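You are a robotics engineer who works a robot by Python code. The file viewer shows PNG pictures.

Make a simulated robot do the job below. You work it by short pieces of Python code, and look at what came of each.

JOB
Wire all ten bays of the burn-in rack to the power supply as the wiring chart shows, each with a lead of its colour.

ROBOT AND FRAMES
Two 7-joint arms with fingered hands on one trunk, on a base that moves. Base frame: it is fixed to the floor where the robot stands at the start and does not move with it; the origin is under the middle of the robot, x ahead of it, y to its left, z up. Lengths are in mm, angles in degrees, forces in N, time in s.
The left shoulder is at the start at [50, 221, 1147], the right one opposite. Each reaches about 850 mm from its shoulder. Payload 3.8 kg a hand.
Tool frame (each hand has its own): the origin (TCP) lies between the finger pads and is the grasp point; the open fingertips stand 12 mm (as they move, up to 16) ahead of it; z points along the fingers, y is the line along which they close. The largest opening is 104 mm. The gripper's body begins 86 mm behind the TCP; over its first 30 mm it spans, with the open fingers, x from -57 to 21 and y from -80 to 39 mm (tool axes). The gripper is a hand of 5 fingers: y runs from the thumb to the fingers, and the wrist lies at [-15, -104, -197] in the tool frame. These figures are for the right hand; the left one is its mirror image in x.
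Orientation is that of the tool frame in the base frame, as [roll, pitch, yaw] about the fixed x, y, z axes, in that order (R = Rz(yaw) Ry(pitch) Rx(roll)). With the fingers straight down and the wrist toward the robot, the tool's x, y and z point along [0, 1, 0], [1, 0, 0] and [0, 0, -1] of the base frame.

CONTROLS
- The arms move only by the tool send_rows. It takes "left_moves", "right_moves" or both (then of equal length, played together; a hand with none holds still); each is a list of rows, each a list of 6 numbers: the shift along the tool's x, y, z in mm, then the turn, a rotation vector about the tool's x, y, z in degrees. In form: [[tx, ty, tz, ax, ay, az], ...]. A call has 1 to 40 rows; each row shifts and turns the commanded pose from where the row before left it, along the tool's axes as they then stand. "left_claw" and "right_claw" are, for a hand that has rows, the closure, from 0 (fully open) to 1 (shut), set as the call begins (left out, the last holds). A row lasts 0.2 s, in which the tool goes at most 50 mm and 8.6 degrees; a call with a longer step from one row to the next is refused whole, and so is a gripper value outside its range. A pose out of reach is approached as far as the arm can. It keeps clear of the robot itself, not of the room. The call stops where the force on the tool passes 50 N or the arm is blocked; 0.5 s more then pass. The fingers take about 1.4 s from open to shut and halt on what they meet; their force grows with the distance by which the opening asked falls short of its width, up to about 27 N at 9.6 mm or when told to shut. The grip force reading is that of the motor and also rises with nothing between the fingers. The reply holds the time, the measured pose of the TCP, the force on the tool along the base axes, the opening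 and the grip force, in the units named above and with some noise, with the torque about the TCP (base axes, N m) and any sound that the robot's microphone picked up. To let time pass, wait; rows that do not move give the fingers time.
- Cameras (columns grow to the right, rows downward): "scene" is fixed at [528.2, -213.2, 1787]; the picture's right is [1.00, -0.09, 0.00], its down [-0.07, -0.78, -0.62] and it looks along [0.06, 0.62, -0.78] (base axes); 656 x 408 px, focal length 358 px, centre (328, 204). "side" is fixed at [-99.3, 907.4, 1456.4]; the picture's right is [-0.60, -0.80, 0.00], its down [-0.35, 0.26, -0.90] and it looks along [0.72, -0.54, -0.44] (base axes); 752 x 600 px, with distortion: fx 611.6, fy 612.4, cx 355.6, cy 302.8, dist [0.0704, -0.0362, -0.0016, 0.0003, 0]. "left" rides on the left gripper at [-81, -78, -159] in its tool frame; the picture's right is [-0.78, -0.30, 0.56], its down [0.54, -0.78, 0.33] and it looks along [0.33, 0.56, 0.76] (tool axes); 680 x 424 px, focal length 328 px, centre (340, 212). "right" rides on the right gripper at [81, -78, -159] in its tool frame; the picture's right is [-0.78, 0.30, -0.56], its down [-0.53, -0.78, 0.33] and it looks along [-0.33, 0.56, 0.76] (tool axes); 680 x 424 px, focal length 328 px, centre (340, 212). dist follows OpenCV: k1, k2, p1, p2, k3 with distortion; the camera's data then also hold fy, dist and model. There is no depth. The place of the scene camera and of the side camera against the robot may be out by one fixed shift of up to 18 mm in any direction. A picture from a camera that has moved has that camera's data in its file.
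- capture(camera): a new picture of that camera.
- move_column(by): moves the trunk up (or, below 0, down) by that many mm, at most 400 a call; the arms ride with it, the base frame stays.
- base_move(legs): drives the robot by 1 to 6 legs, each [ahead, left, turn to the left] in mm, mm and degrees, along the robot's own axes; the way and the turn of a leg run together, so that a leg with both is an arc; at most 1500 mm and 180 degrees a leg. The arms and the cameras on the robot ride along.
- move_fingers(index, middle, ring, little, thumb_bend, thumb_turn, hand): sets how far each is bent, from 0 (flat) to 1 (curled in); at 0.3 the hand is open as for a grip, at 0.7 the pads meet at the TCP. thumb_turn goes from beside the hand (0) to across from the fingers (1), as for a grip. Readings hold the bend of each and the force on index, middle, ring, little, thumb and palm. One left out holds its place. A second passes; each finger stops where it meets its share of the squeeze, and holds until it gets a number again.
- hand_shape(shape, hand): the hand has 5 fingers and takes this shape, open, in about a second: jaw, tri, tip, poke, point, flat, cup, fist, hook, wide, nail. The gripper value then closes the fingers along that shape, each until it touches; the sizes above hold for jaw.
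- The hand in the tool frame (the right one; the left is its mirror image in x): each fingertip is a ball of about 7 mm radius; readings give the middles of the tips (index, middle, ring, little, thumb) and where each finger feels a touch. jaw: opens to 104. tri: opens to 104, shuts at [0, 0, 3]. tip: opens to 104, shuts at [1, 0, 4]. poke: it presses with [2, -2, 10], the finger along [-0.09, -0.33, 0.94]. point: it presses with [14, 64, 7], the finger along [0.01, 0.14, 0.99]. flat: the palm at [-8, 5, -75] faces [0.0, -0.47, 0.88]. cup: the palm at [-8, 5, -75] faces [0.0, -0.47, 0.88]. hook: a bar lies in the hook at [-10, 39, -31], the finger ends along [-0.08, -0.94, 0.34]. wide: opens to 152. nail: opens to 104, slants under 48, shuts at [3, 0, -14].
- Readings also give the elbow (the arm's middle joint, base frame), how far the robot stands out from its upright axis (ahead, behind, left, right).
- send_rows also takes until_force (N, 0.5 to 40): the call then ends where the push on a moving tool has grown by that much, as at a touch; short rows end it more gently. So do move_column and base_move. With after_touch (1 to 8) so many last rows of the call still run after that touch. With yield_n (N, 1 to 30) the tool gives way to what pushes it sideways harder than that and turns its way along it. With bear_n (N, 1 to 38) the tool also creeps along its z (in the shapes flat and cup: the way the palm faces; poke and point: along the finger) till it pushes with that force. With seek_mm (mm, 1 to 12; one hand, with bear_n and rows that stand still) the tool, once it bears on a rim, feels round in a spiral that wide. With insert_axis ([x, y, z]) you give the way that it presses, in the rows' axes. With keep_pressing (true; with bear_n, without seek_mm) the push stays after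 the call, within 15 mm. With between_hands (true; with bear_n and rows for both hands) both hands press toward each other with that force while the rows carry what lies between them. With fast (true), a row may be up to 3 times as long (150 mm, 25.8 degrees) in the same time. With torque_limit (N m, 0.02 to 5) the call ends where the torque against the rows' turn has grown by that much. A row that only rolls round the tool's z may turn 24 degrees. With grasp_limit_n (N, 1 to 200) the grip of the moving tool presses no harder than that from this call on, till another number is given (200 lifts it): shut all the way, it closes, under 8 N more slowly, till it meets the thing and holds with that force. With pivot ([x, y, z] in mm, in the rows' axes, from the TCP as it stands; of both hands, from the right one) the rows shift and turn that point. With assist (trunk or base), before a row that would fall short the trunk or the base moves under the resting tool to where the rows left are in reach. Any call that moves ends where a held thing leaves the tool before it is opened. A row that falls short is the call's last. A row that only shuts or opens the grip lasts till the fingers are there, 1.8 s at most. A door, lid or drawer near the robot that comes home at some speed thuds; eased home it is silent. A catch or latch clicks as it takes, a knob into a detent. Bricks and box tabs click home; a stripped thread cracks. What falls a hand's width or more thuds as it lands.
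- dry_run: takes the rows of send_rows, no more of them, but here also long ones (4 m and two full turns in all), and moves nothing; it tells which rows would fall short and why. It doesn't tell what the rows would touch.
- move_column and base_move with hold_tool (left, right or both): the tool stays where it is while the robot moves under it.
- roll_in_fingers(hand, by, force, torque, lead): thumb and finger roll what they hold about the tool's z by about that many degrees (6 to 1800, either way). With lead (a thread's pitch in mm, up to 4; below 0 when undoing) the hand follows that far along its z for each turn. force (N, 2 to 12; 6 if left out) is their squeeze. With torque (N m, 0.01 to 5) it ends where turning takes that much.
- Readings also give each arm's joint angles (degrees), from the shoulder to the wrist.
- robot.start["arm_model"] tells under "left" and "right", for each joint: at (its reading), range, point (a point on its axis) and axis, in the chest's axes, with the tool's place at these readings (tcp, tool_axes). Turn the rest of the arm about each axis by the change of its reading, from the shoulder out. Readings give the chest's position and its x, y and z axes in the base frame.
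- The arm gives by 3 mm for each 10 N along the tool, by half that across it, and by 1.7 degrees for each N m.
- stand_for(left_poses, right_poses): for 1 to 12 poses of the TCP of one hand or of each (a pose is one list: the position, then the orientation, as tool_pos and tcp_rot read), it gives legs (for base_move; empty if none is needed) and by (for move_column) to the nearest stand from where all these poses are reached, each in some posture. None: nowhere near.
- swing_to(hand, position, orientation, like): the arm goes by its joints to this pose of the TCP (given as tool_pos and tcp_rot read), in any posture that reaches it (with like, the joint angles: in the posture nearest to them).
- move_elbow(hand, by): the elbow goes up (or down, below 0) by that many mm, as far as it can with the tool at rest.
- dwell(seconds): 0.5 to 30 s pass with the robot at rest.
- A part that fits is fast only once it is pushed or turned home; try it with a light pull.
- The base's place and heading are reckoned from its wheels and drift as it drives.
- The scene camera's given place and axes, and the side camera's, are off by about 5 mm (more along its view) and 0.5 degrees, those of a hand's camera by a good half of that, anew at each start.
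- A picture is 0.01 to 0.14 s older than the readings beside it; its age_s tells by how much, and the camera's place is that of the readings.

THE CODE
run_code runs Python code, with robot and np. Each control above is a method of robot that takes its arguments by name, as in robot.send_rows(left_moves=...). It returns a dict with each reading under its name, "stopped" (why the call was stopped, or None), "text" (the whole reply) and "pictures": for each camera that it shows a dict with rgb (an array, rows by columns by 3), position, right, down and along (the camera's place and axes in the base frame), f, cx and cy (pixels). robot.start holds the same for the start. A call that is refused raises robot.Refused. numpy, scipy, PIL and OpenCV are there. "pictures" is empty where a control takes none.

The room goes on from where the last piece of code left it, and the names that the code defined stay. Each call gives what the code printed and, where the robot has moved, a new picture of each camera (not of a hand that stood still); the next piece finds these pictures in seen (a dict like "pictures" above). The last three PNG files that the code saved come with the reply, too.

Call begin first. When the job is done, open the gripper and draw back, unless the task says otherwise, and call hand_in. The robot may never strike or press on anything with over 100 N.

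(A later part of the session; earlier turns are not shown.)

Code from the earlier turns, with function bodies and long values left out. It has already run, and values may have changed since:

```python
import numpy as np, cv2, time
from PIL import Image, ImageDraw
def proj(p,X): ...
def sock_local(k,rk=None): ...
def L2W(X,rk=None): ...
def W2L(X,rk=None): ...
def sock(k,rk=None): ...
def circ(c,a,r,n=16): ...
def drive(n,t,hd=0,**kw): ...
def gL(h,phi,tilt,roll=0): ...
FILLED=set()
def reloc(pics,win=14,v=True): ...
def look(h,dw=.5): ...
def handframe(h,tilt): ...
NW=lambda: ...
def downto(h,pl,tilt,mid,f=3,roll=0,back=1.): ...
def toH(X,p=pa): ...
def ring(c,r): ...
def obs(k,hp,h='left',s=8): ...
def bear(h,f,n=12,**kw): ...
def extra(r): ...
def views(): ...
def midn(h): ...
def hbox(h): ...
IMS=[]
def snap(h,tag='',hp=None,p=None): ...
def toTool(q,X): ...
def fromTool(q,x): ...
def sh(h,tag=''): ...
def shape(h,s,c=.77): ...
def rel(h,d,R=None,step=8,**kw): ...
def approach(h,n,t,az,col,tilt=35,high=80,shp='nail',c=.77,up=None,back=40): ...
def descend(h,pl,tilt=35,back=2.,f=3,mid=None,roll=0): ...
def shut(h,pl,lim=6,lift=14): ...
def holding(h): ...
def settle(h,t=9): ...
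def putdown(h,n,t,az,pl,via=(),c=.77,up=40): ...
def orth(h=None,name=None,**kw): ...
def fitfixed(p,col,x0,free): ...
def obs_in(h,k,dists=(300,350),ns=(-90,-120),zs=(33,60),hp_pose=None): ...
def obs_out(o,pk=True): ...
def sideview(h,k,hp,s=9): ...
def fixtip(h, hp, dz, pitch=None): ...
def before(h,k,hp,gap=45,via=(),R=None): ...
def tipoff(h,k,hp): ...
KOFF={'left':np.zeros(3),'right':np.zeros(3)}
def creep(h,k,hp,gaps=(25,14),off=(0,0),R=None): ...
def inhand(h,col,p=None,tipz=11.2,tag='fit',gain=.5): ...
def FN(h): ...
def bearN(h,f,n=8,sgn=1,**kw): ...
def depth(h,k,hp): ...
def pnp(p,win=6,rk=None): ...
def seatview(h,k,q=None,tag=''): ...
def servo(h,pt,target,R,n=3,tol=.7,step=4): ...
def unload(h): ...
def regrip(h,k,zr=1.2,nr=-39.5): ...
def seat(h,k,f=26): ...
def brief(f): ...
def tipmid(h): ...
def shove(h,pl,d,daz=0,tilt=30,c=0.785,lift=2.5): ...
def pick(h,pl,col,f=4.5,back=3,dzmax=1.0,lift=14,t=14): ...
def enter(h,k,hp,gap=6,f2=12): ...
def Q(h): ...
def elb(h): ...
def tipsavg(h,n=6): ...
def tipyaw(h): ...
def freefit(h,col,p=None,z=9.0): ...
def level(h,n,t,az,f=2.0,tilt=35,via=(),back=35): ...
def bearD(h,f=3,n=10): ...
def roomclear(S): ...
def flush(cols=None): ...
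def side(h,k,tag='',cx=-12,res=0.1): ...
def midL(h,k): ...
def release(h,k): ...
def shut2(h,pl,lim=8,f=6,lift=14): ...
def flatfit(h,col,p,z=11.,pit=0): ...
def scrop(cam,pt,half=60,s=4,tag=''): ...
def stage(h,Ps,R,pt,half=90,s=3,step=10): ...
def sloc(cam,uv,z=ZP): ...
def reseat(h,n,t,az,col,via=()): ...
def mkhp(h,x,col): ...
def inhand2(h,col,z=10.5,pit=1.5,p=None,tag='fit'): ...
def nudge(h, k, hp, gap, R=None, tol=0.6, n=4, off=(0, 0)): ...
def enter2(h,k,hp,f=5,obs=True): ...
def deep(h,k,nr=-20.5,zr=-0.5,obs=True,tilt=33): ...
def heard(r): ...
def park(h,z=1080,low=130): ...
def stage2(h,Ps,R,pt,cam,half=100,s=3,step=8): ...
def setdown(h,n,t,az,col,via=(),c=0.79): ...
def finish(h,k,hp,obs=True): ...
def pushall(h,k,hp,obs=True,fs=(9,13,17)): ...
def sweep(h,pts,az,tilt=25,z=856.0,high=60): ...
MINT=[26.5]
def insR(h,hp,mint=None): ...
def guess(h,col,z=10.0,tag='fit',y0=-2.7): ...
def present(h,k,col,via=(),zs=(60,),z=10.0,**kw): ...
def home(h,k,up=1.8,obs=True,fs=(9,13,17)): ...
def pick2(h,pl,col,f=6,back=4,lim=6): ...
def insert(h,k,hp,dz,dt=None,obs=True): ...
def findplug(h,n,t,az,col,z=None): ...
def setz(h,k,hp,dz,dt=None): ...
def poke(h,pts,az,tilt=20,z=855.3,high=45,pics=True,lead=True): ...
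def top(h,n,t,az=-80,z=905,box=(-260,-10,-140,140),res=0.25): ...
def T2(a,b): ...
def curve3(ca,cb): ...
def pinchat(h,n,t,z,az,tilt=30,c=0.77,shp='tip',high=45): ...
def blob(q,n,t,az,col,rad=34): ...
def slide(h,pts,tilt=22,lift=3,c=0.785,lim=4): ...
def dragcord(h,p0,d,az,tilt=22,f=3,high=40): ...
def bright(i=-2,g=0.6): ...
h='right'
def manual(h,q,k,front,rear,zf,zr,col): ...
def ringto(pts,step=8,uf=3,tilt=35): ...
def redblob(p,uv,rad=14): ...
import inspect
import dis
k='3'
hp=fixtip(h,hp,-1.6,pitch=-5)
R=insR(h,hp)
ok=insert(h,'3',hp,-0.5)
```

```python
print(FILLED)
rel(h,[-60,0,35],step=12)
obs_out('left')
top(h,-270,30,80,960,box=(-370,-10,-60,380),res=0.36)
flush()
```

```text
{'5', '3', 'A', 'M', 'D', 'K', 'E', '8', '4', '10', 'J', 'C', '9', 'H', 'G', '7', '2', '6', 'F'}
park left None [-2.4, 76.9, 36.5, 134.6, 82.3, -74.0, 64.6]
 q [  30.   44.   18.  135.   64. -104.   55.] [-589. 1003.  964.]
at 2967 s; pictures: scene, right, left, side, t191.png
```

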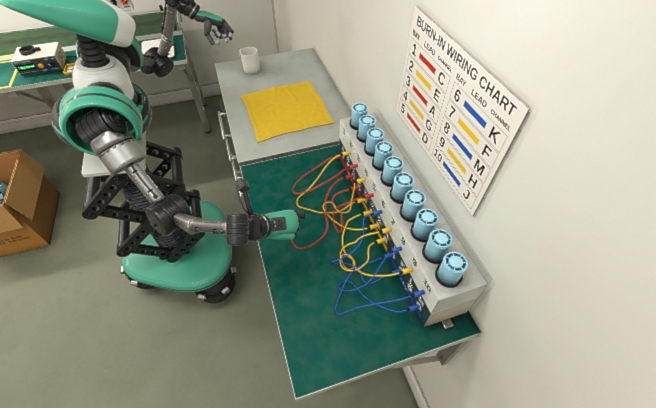

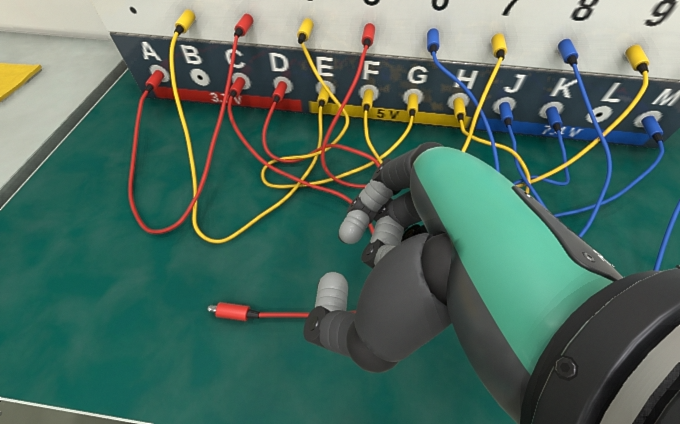

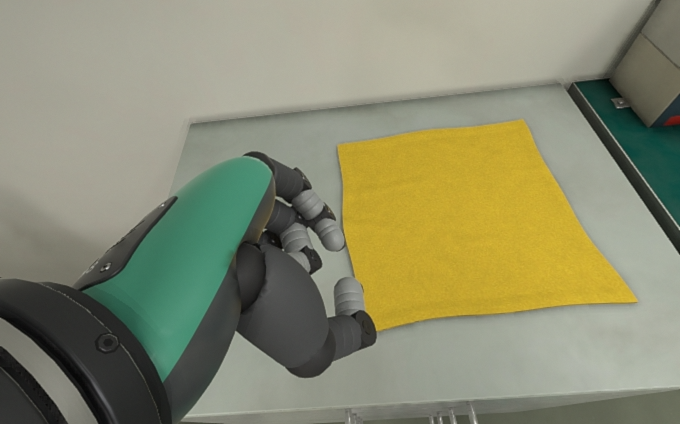

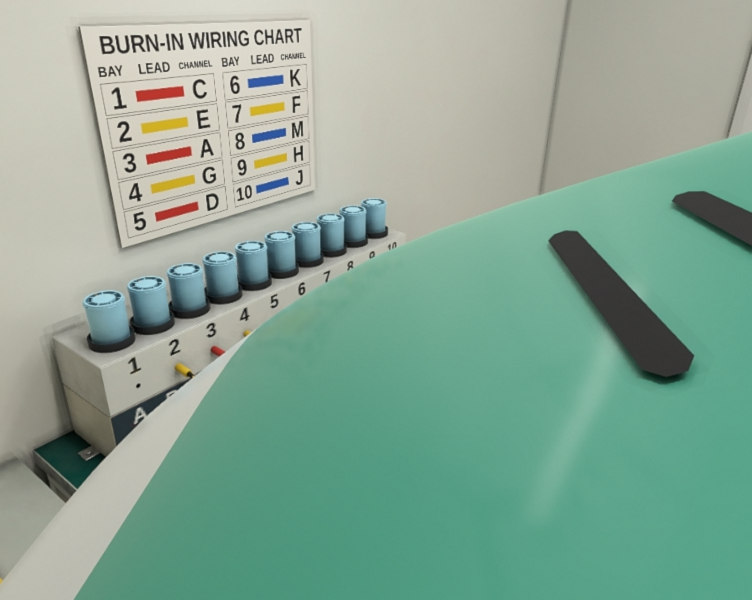

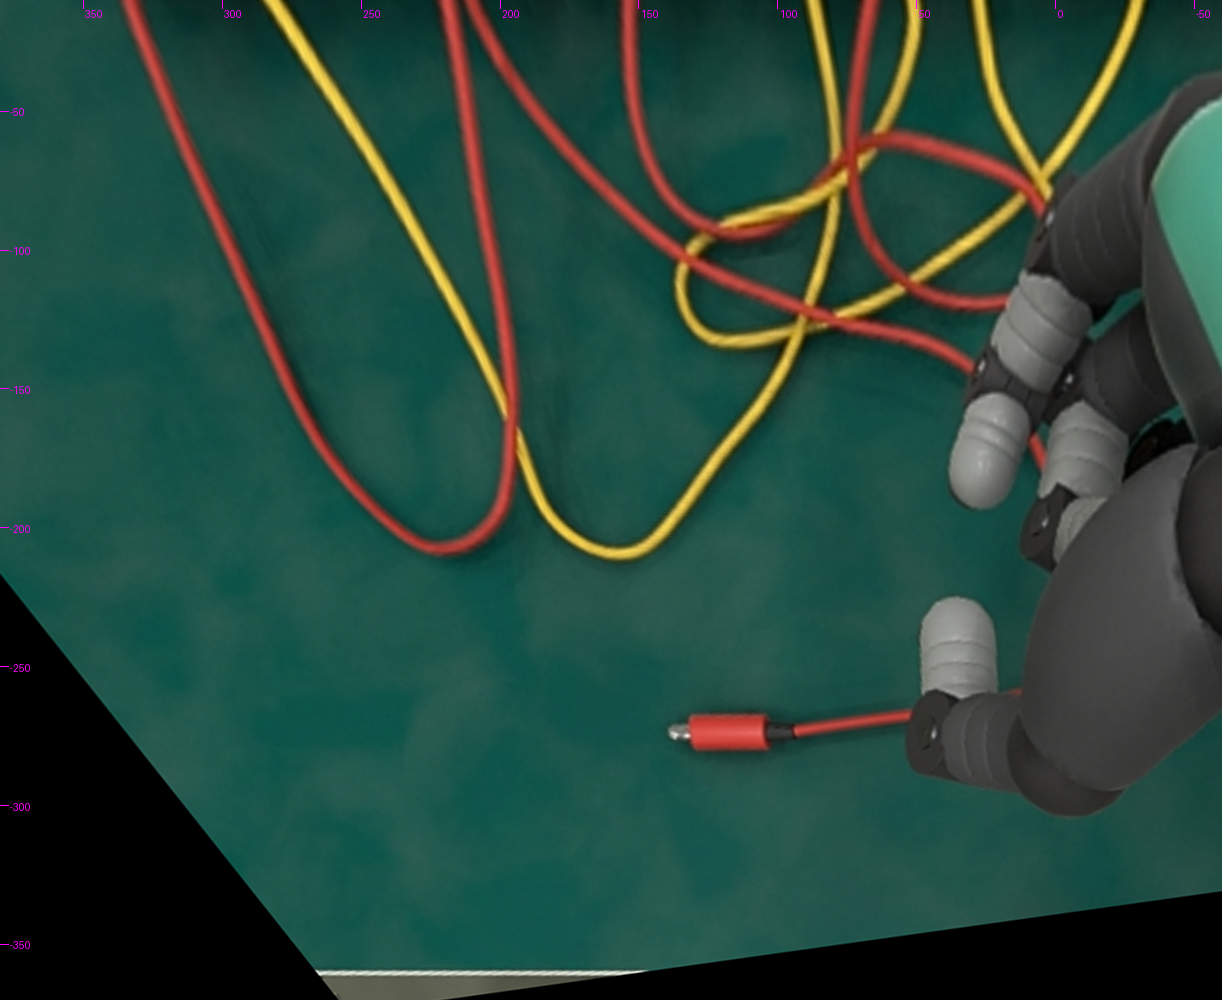

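```python
drive(-734,615,hold_tool=h)
reloc([look('right')],win=20)
pl=approach(h,-273.5,117,90,'r',high=40)
print(pl['L'].round(1),pl['azL'])
flush()
```

```text
base [-735.01  614.37   -0.06] None
reloc [13] moved [0.99 0.66 0.02] res 0.04
q [ 30.  39.  41.  67.  62. -99. -24.] elbow [-584.  194.  955.]
blob [   2.3 -275.7  117.7   90.2  334.5]
plug [-275.7  117.   853. ] az 90.5 lm 0 rep [0. 0. 0.] rms 0.07
[-275.7  117.   853. ] 90.54911006658358
at 2972 s; pictures: scene, right, left, side, v192.png
```

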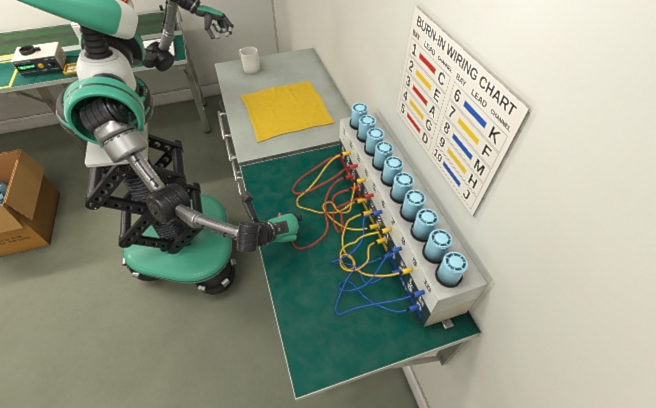

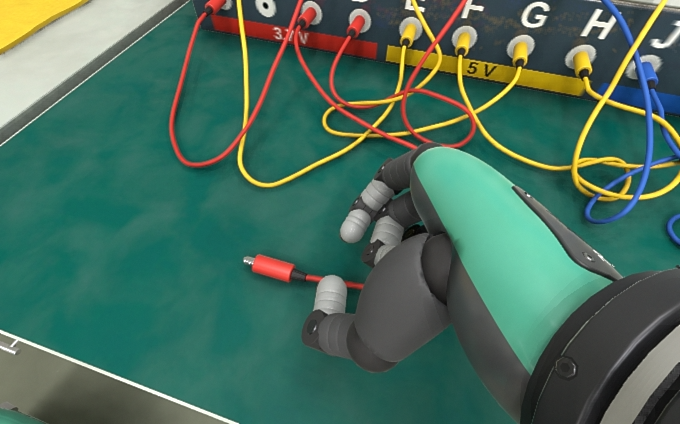

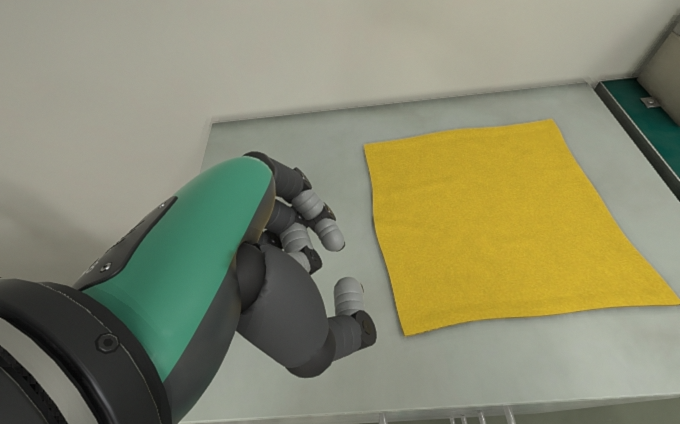

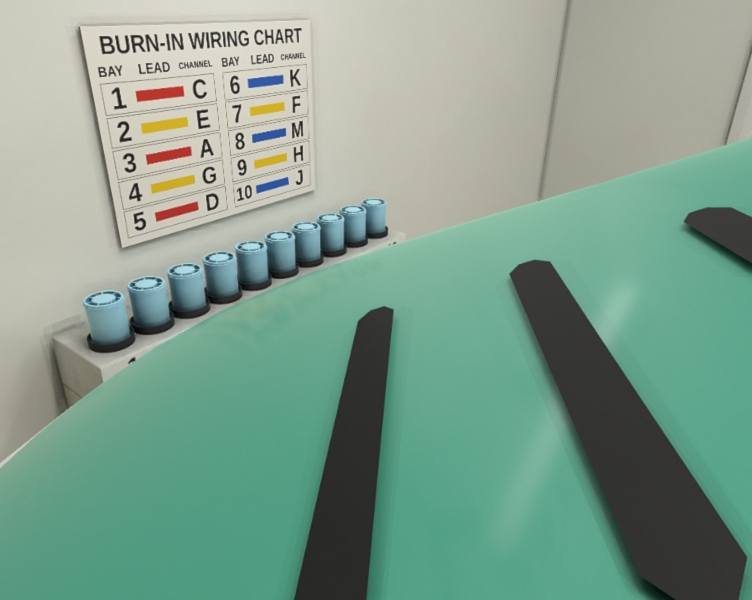

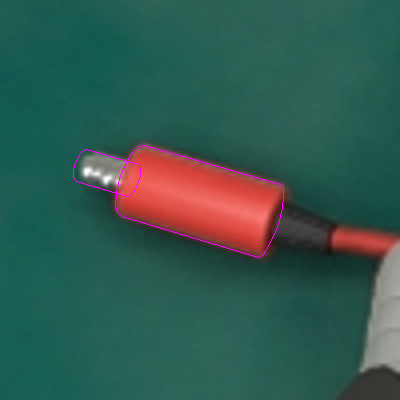

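```python
hp=pick2(h,pl,'r',back=3,f=7)
flush()
```

```text
down [-275.1  117.5  840.8] F [-1.9  0.6  6.6] w 23.8 g 0.0 R5.0:[-34.5, 24.7, -28.3] L0.6:[-48.7, 16.5, -39.2] 
plug from pinch (along,left,up) [ 5.2 -0.6 -1. ] lm 0 dz -1.5
shut [-275.   118.   839.9] F [ 1.7 -0.5  3.4] w 5.4 g 6.1 I6.0:[3.2, 3.5, -13.4] R0.5:[-34.4, 17.0, -30.2] L1.4:[-47.8, 11.0, -40.3] T6.2:[3.5, -8.3, -12.6] 
lift [-274.4  117.9  851. ] F [ 0.6  0.1 -1.1] w 4.0 g 2.7 I3.8:[2.4, 4.1, -12.2] T3.7:[1.1, -8.0, -13.0] 
   flat yaw 4.3 -> pitch -0.5 w 4.1
inhand [-2.   3.1 10.   4.2 -0.5] tip [19.5  4.7  9.8] 0.165
at 2983 s; pictures: scene, right, side, v193.png
```

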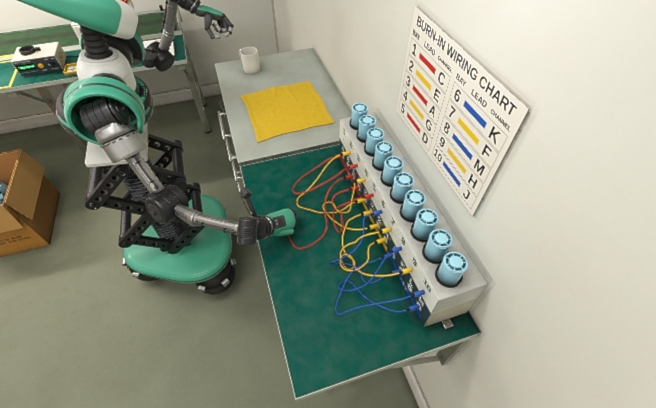

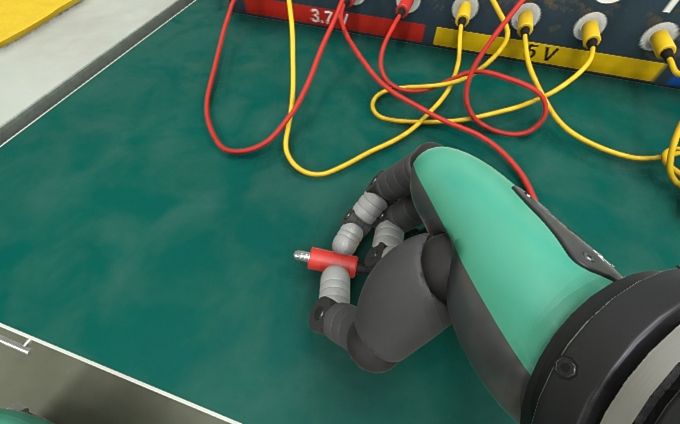

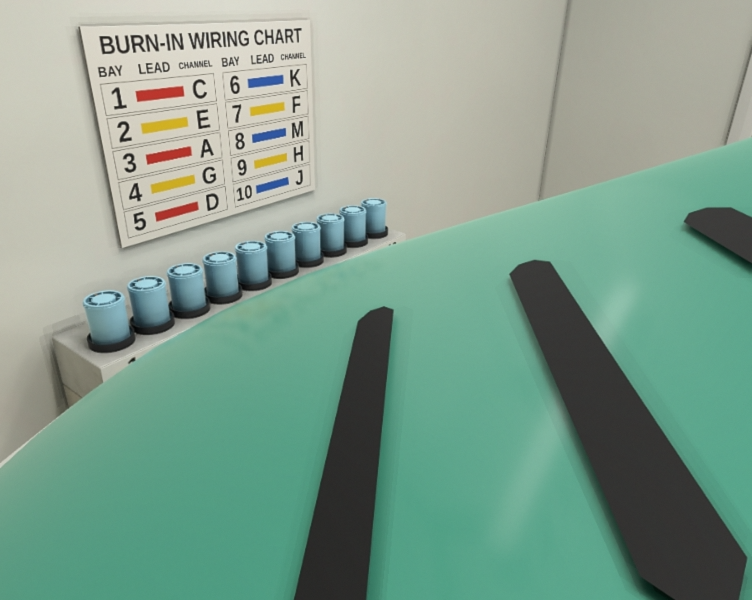

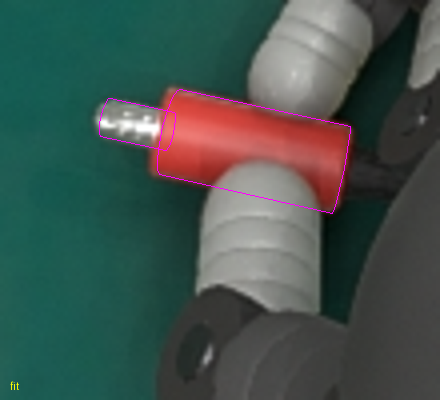

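```python
pl2=setdown(h,-268,128,88,'r')
print(pl2['L'].round(1),pl2['azL'])
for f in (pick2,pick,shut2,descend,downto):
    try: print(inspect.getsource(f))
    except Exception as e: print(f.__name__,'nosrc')
flush()
```

```text
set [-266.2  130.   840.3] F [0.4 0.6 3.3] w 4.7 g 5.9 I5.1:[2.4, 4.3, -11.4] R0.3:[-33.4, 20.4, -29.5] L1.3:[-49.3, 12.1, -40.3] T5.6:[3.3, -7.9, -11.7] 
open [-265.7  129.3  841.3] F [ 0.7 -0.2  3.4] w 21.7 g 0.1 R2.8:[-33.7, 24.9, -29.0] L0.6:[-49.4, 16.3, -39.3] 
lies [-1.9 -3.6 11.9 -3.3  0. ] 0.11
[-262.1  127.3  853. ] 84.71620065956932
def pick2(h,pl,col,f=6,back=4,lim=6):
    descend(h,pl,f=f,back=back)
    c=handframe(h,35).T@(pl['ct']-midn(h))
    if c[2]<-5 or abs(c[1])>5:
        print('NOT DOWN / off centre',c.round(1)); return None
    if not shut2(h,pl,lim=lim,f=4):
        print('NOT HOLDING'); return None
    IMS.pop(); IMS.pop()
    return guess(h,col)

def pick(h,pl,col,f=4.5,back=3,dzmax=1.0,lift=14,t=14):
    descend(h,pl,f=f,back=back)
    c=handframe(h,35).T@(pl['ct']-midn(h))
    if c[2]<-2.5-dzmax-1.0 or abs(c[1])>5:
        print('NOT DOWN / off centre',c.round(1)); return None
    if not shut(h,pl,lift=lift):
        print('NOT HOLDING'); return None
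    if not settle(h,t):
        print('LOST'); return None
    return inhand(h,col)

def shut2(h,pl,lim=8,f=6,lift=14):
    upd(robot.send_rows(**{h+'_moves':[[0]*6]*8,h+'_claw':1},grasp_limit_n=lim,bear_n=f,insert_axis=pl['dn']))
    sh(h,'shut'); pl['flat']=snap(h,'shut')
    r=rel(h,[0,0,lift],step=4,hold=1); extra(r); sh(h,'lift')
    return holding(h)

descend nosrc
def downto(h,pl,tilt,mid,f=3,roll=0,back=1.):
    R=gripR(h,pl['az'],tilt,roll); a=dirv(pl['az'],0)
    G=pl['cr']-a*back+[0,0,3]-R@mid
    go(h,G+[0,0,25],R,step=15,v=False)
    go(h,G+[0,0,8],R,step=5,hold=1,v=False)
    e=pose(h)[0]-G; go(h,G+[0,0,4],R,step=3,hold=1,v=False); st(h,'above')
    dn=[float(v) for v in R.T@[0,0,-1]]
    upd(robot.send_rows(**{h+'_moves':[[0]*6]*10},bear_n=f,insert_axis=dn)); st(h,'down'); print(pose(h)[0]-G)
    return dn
at 2991 s; pictures: scene, right, side, v194.png
```

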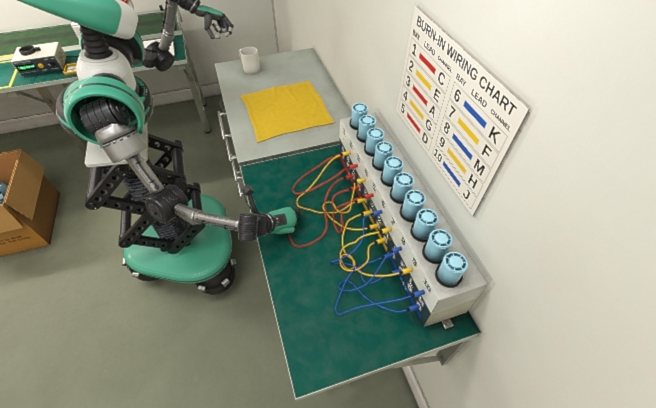

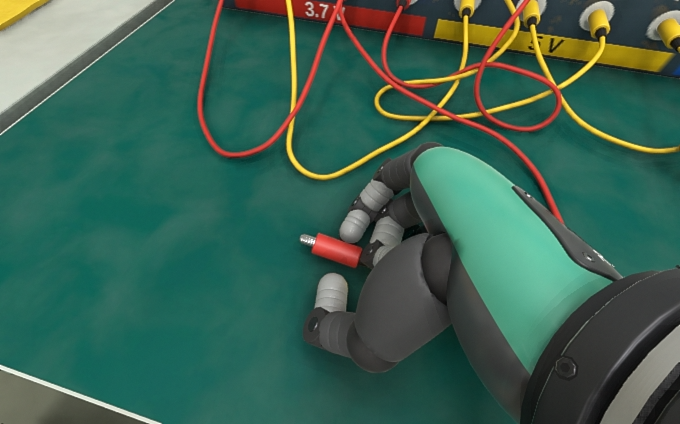

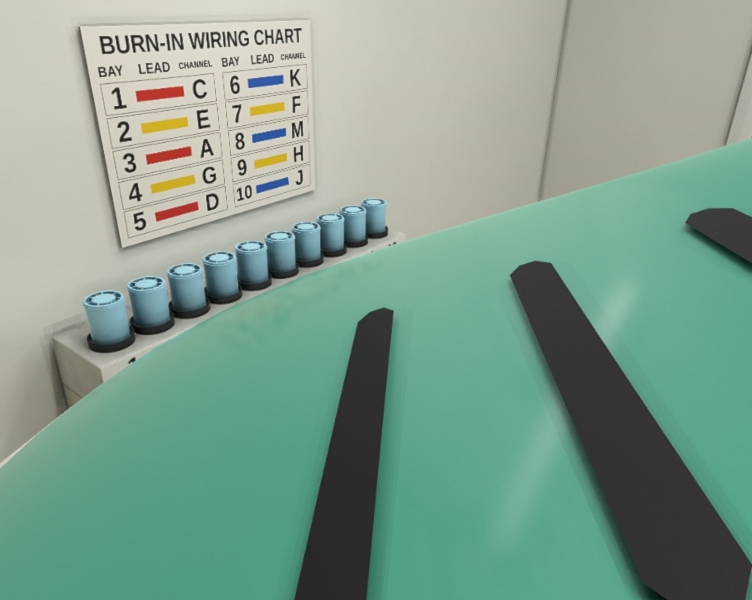

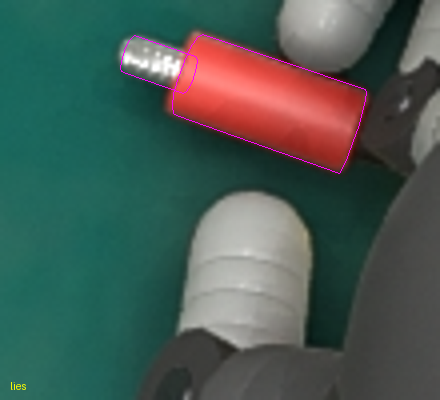

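```python
rel(h,[0,0,12],step=3); rel(h,[0,0,20],step=8)
pl=approach(h,-262,127,85,'r',high=40)
print(pl['L'].round(1),pl['azL'])
descend(h,pl,tilt=33,f=7,back=2.5)
c=handframe(h,35).T@(pl['ct']-midn(h)); print(c.round(1))
if c[2]>-5 and abs(c[1])<5:
    if shut2(h,pl,lim=6,f=5.5):
        hp=guess(h,'r')
flush()
```

```text
q [ 27.  36.  42.  74.  61. -96. -17.] elbow [-591.  204.  938.]
blob [   4.8 -262.5  131.8   87.   337.2]
plug [-262.6  131.1  853. ] az 88.1 lm 0 rep [0. 0. 0.] rms 0.072
[-262.6  131.1  853. ] 88.10310493558597
down [-260.9  133.1  839.5] F [0.4 0.4 9.5] w 24.1 g 0.1 I0.8:[-2.7, 22.5, -8.2] M1.4:[-11.6, 1.9, -23.3] R0.3:[-34.3, 24.5, -28.1] T6.3:[-0.6, -21.9, -6.9] 
plug from pinch (along,left,up) [ 3.2  0.8 -0. ] lm 0 dz -2.5
[3.2 0.8 0.1]
shut [-261.2  133.2  839.6] F [-0.6 -0.6  5.6] w 6.6 g 5.7 I7.3:[3.2, 5.8, -11.4] T9.6:[2.2, -11.5, -12.0] 
lift [-261.6  133.8  851.9] F [-0.3  0.3  0.2] w 5.6 g 2.8 I3.9:[2.9, 3.9, -13.0] T4.0:[3.2, -7.9, -13.9] 
   flat yaw -0.2 -> pitch 7.8 w 5.6
inhand [-5.   1.1 10.   4.6  7.8] tip [16.3  2.8 12.9] 0.218
at 3006 s; pictures: scene, right, side, v195.png
```

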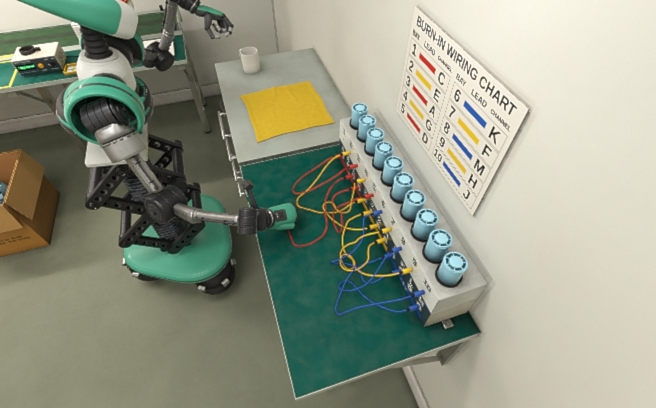

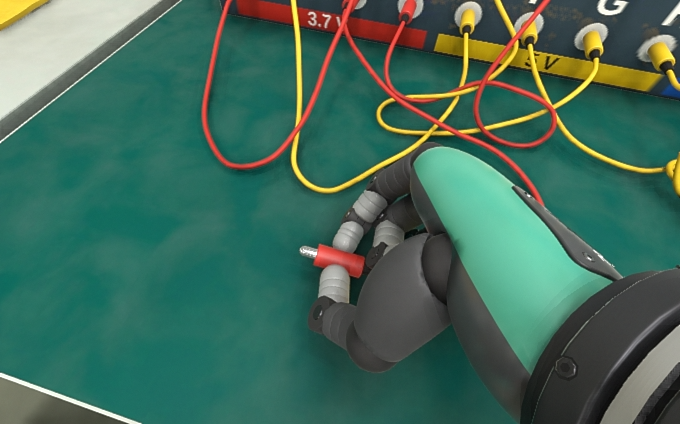

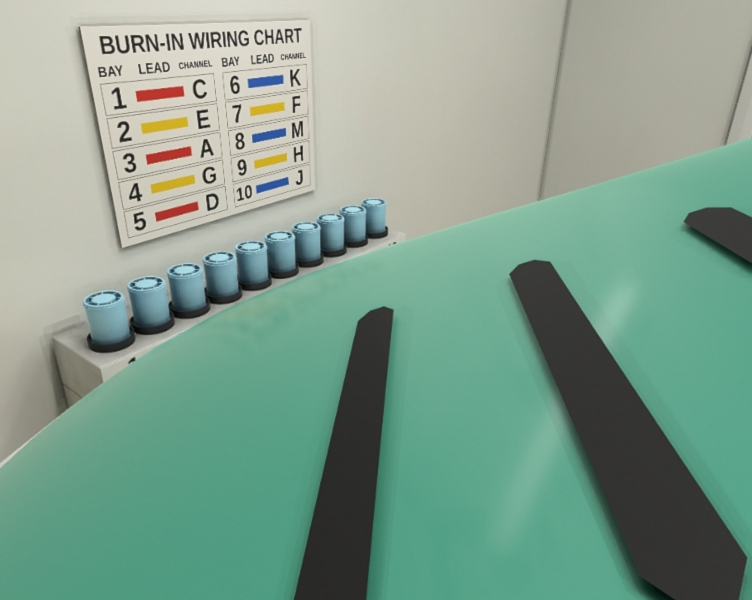

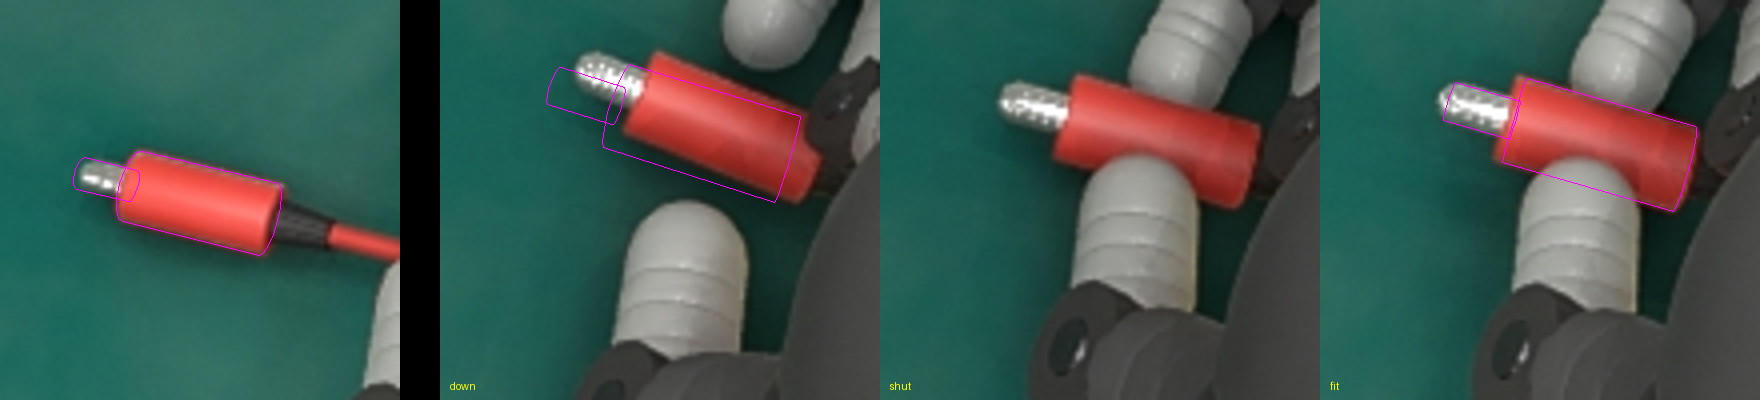

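```python
hp=present(h,'1','r',z=11.0,via=[(L2W([-255,150,905]),gL(h,82,33)),(L2W([-215,220,960]),gL(h,55,33)),(L2W([-155,285,963]),gL(h,15,30)),(L2W([-115,292,958]),gL(h,0,28))])
bright()
flush()
```

```text
flat yaw -0.2 -> pitch 7.8 w 5.6
inhand [-5.1  1.6 11.   4.5  7.8] tip [16.2  3.3 13.9] 0.202
before [-65.1 290.4 949.3] F [-0.1  0.7 -0.2] w 6.9 g 2.9 I4.2:[3.4, 3.9, -12.8] T4.2:[3.8, -8.1, -14.7] 
q [  57.    6.   -8.   75.  -30. -102.   94.] elbow [-444.  369.  969.]
   flat yaw -3.6 -> pitch 13.9 w 6.9
inhand [-5.4  1.6 11.   8.2 13.9] tip [15.3  4.6 16.2] 0.124
  gap 32 tip [-31.2  -1.6   0. ] lm 0
  gap 22 tip [-20.2   0.3  -1.6] lm 0
 at [-8.4  0.3  0.3] [ 72.   3.  -8.  49. -31. -99.  98.] clear 11.0
view [ -90.  642. 1023.] [ 88.  12. -78.  60. -52.  62. -17.] m 35 cl 62
own lm 0 obs lm 4 tip [-8.7  0.1  0.2] axis [ 1.   -0.01 -0.02]
at 3027 s; pictures: scene, right, left, side, v196.png
```

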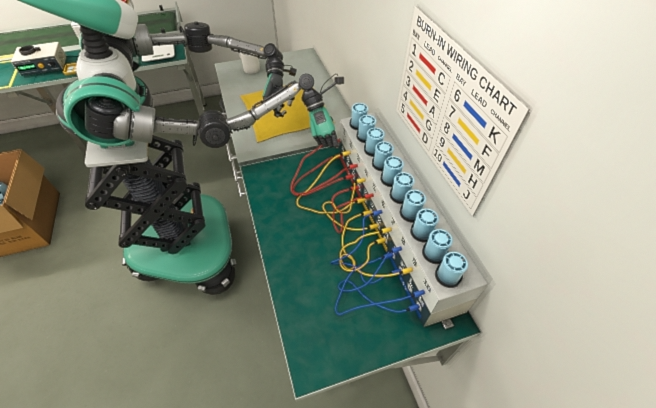

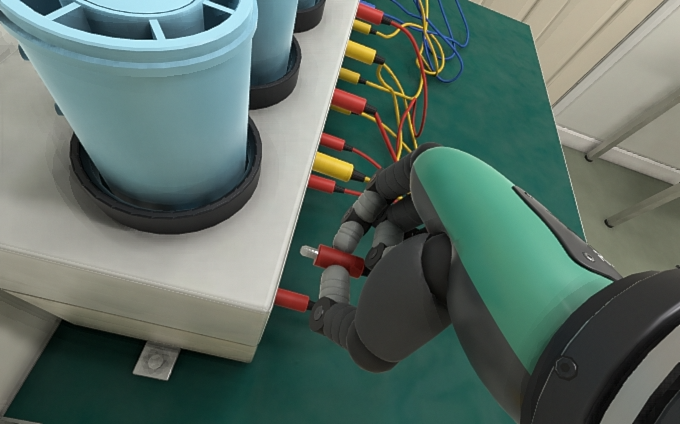

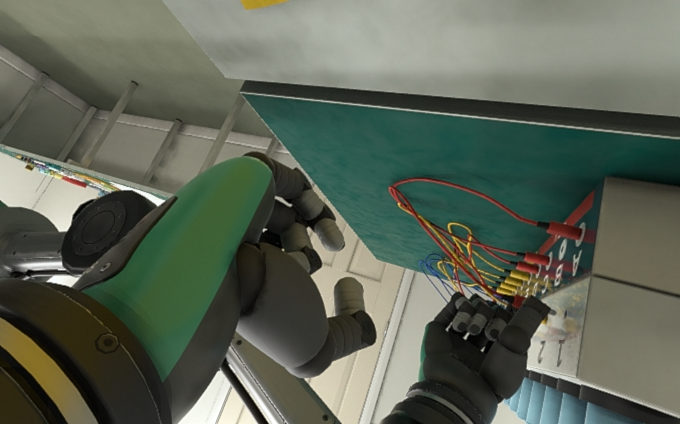

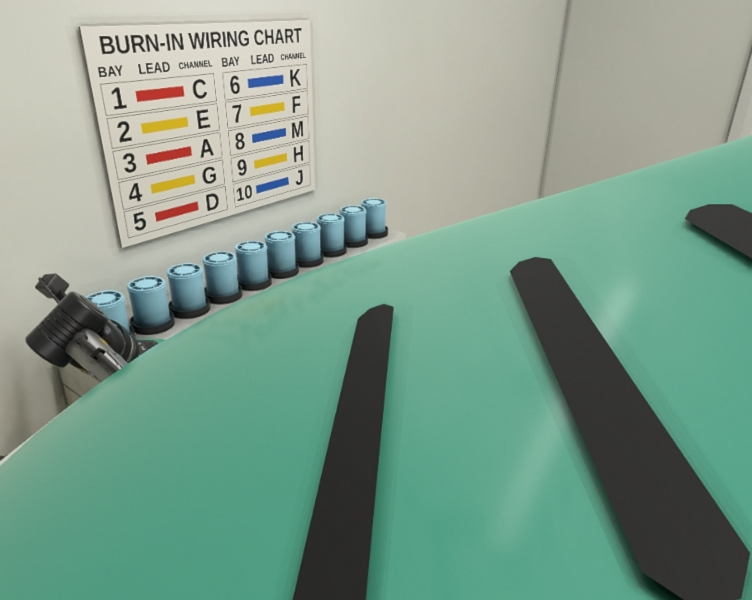

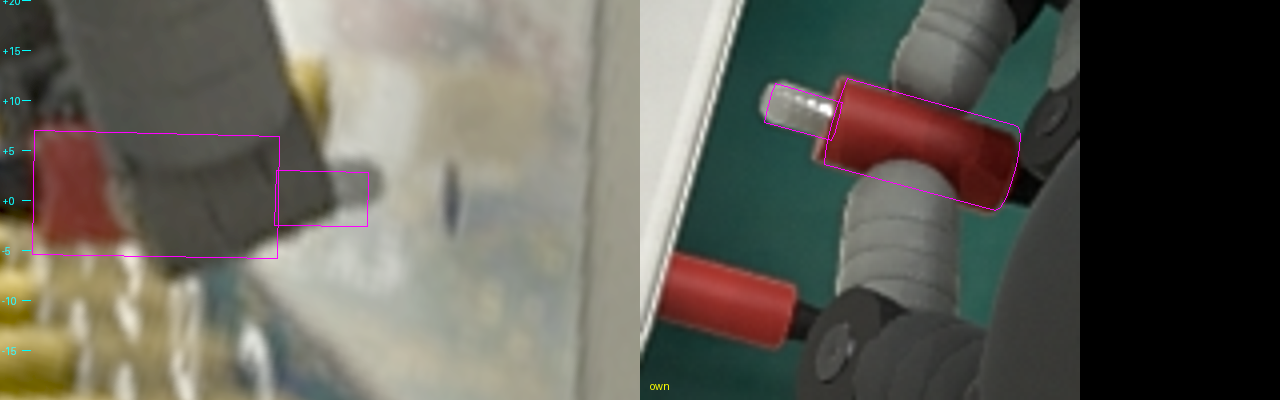

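```python
k='1'
IMS.clear()
hp=inhand2(h,'r',12.3,15.1,look(h),'refit')
rel(h,[-20,0,0],step=5)
R=insR(h,hp,mint=22.5)
print(nudge(h,k,hp,50,R=R,n=1).round(1))
creep(h,k,hp,gaps=(50,40,32),R=R)
print(KOFF,Q(h))
flush()
```

```text
inhand [-5.3  2.4 12.3  7.9 15.1] tip [15.3  5.2 17.9] 0.11
[-51.8  -0.6   0.5]
  gap 50 tip [-50.   -0.2   0. ] lm 7
  gap 40 tip [-40.4   0.9   0.9] lm 4
  gap 32 tip [-32.3  -0.5  -0.9] lm 0
{'left': array([-0.74,  1.25, -0.01]), 'right': array([ 1.1 , -0.33,  0.46])} [  63.    4.   -8.   64.  -32. -102.   97.]
at 3036 s; pictures: scene, right, side, v197.png
```

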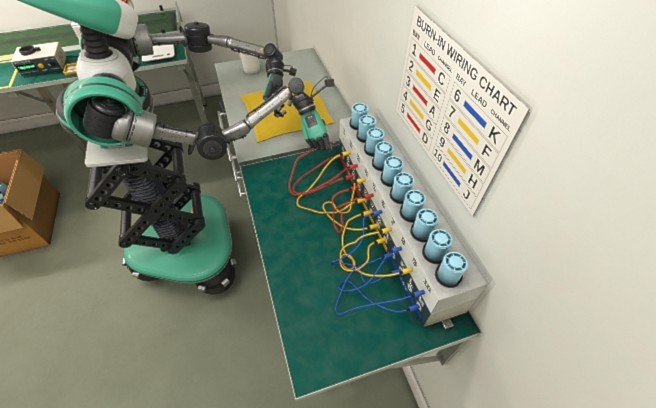

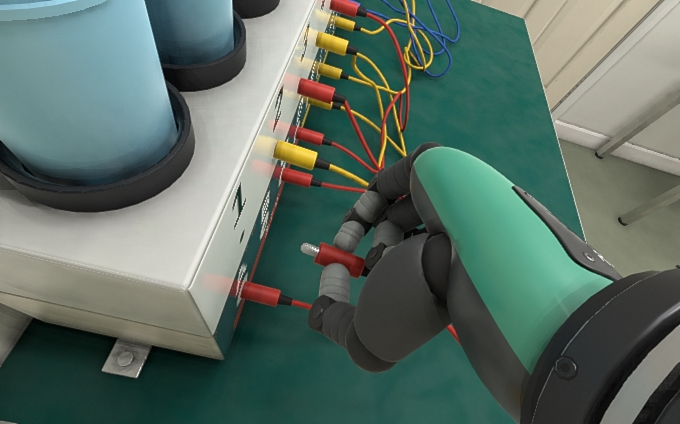

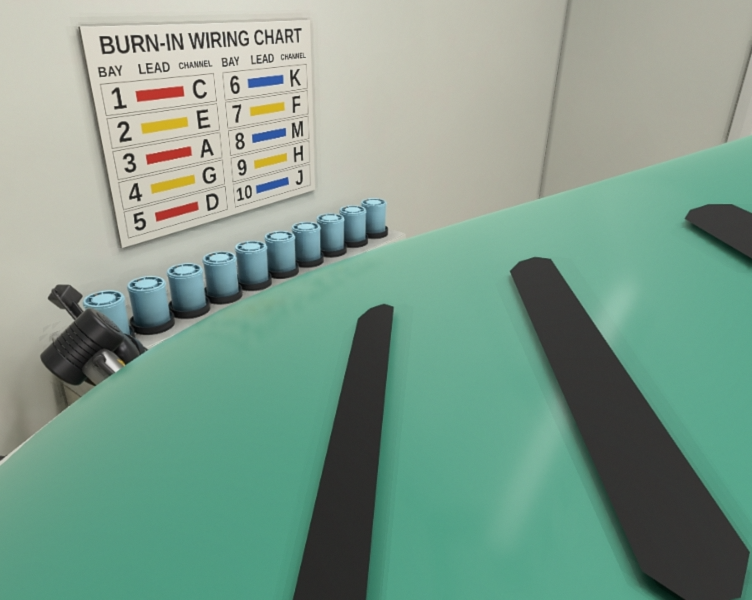

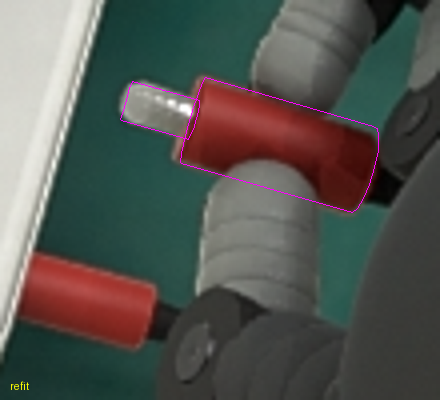

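```python
sh(h,'now')
print(nudge(h,k,hp,10).round(1),Q(h))
sideview(h,k,hp)
bright()
sh(h,'now')
flush()
```

```text
now [-52.8 289.3 947.2] F [0.1 0.3 0.5] w 6.7 g 3.2 I3.4:[3.6, 5.0, -12.5] T3.3:[3.4, -7.0, -13.9] 
[-10.7   0.    1.1] [ 68.   3.  -8.  54. -32. -98.  99.]
own lm 0 obs lm 5 tip [-10.8   1.1  -1.2] axis [ 1.   -0.01  0.04]
now [-31.2 289.9 949.3] F [ 0.3 -1.  -0.4] w 6.3 g 3.3 I3.3:[2.6, 4.4, -13.1] T3.3:[2.9, -7.3, -13.2]
at 3040 s; pictures: scene, right, side, v198.png
```

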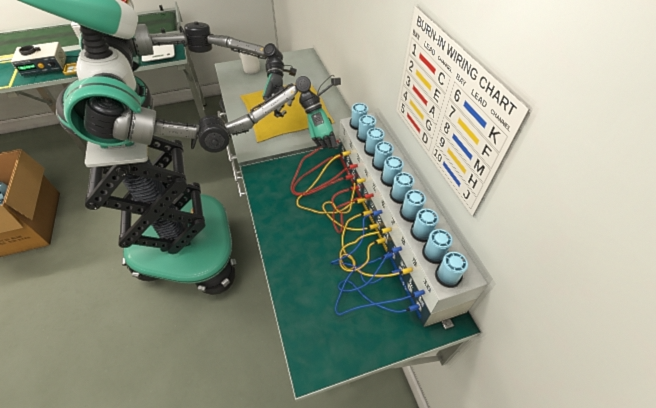

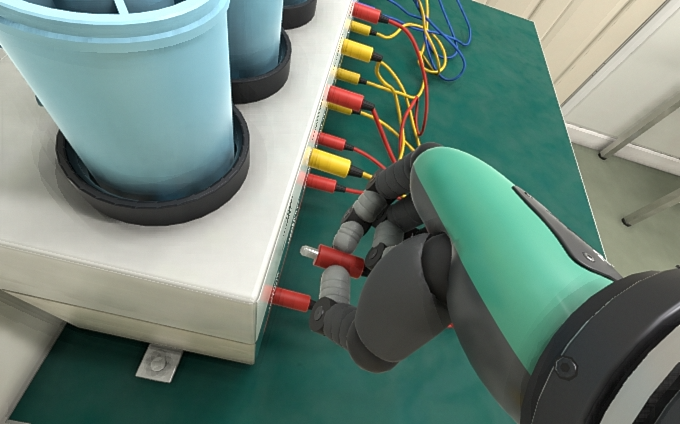

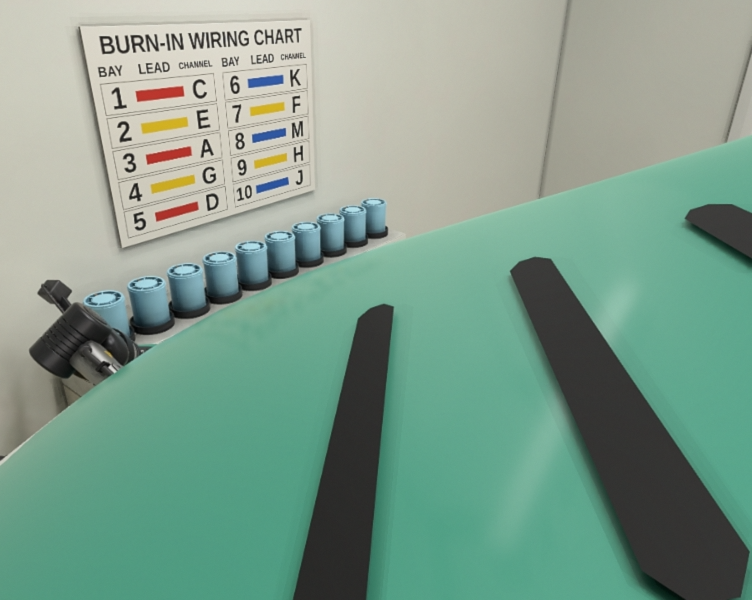

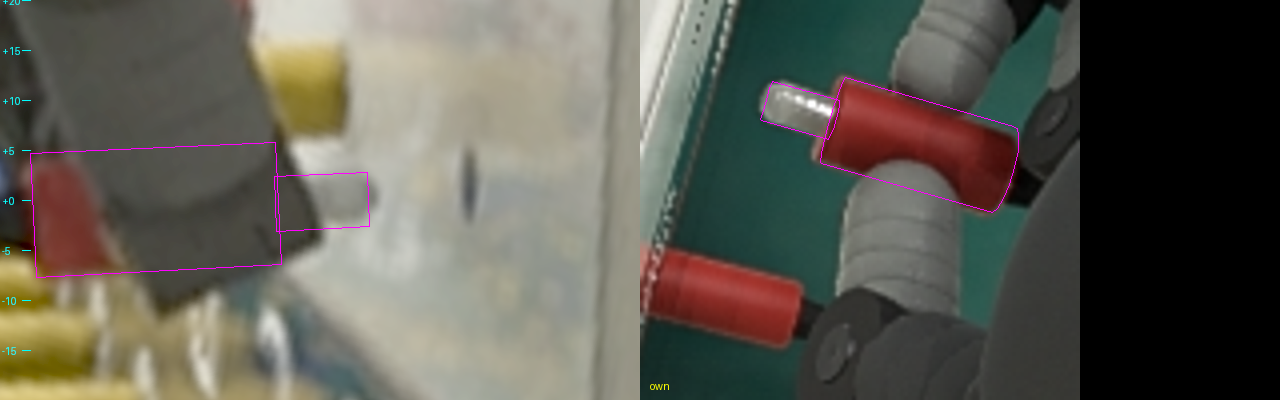

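```python
print(depth(h,k,hp).round(1),KOFF[h])
for i in range(3):
    q=look(h); print((W2L(fromTool(q,hp['tip']))-sock_local(k)).round(1), depth(h,k,hp).round(1))
# compare with the seated plugs in the own picture
q=look(h)
im=Image.fromarray(q['rgb']).crop((240,100,400,330)).resize((800,1150),Image.BICUBIC)
d=ImageDraw.Draw(im)
for kk in ('1','2','3','A','C','D'):
    S=sock(kk)
    for s0 in (0,-25.5):
        pts=circ(S+NW()*s0,NW(),6.2 if kk!='1' else 3,24)
        uv=np.array([proj(q,P) for P in pts]); uv=(uv+0.5-[240,100])*5
        d.line([tuple(x) for x in np.r_[uv,uv[:1]]],fill=(0,255,255))
IMS.clear(); IMS.append(im); flush()
```

```text
[-10.7   0.1   1.2] [ 1.1  -0.33  0.46]
[-7.5 -2.3  1.1] [-10.6   0.2   1.2]
[-7.5 -2.4  1.1] [-10.7   0.1   1.2]
[-7.5 -2.4  1.1] [-10.7   0.1   1.2]
at 3042 s; pictures: scene, side, v199.png
```

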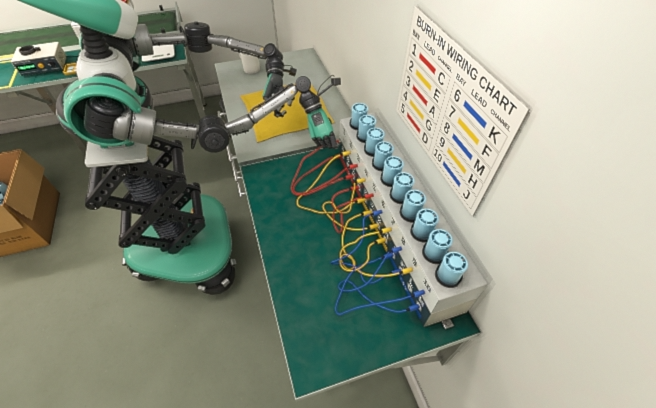

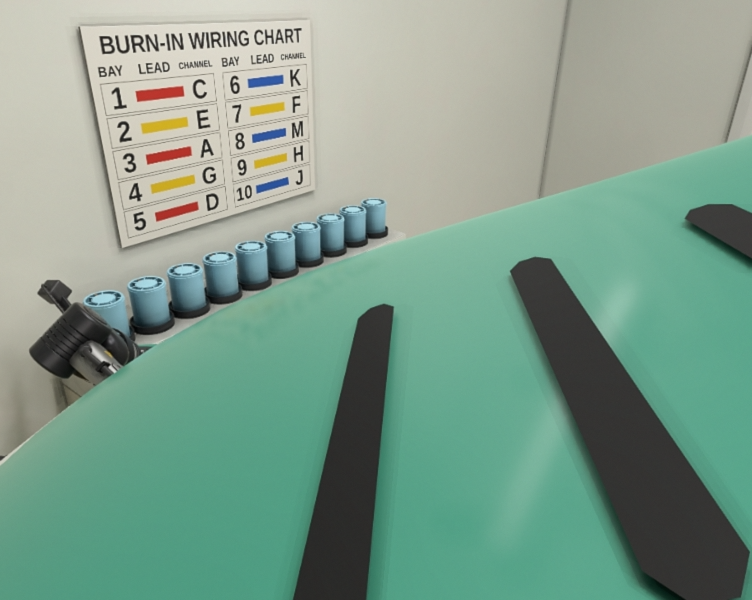

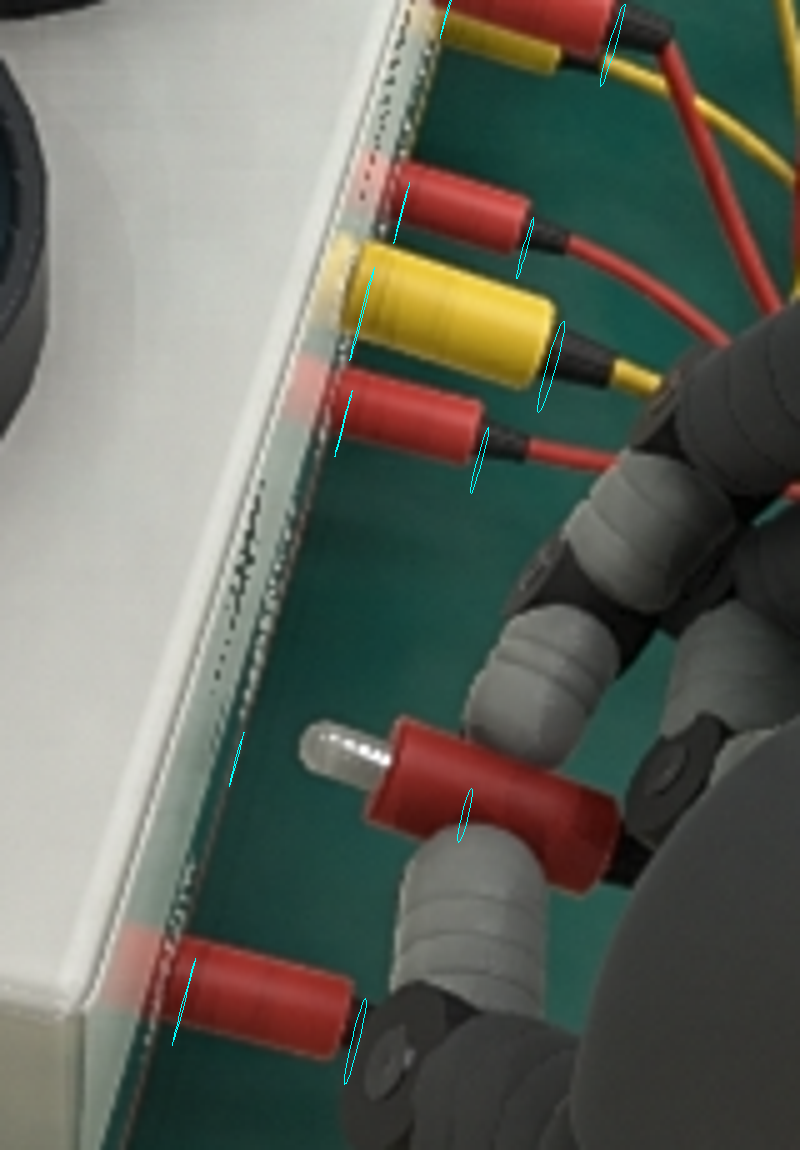

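```python
setz(h,k,hp,-1.1,-0.8)
d=enter2(h,k,hp)
flush()
```

```text
at [-3.  -0.2 -0.5]
mouth [-18.6 290.9 949.9] F [-3.2 -0.1 -0.2] w 6.0 g 5.5 I4.2:[2.1, 3.6, -12.9] T3.9:[2.5, -7.1, -13.8] 
 depth [ 1.9  0.2 -0.5]
b5 [-18.2 290.5 950.2] F [-5.3 -0.8 -0.2] w 5.2 g 12.0 I11.5:[4.9, 3.6, -13.2] T11.1:[3.3, -7.0, -12.7] 
 depth [ 2.3 -0.2 -0.2]
at 3047 s; pictures: scene, right, side, v200.png
```

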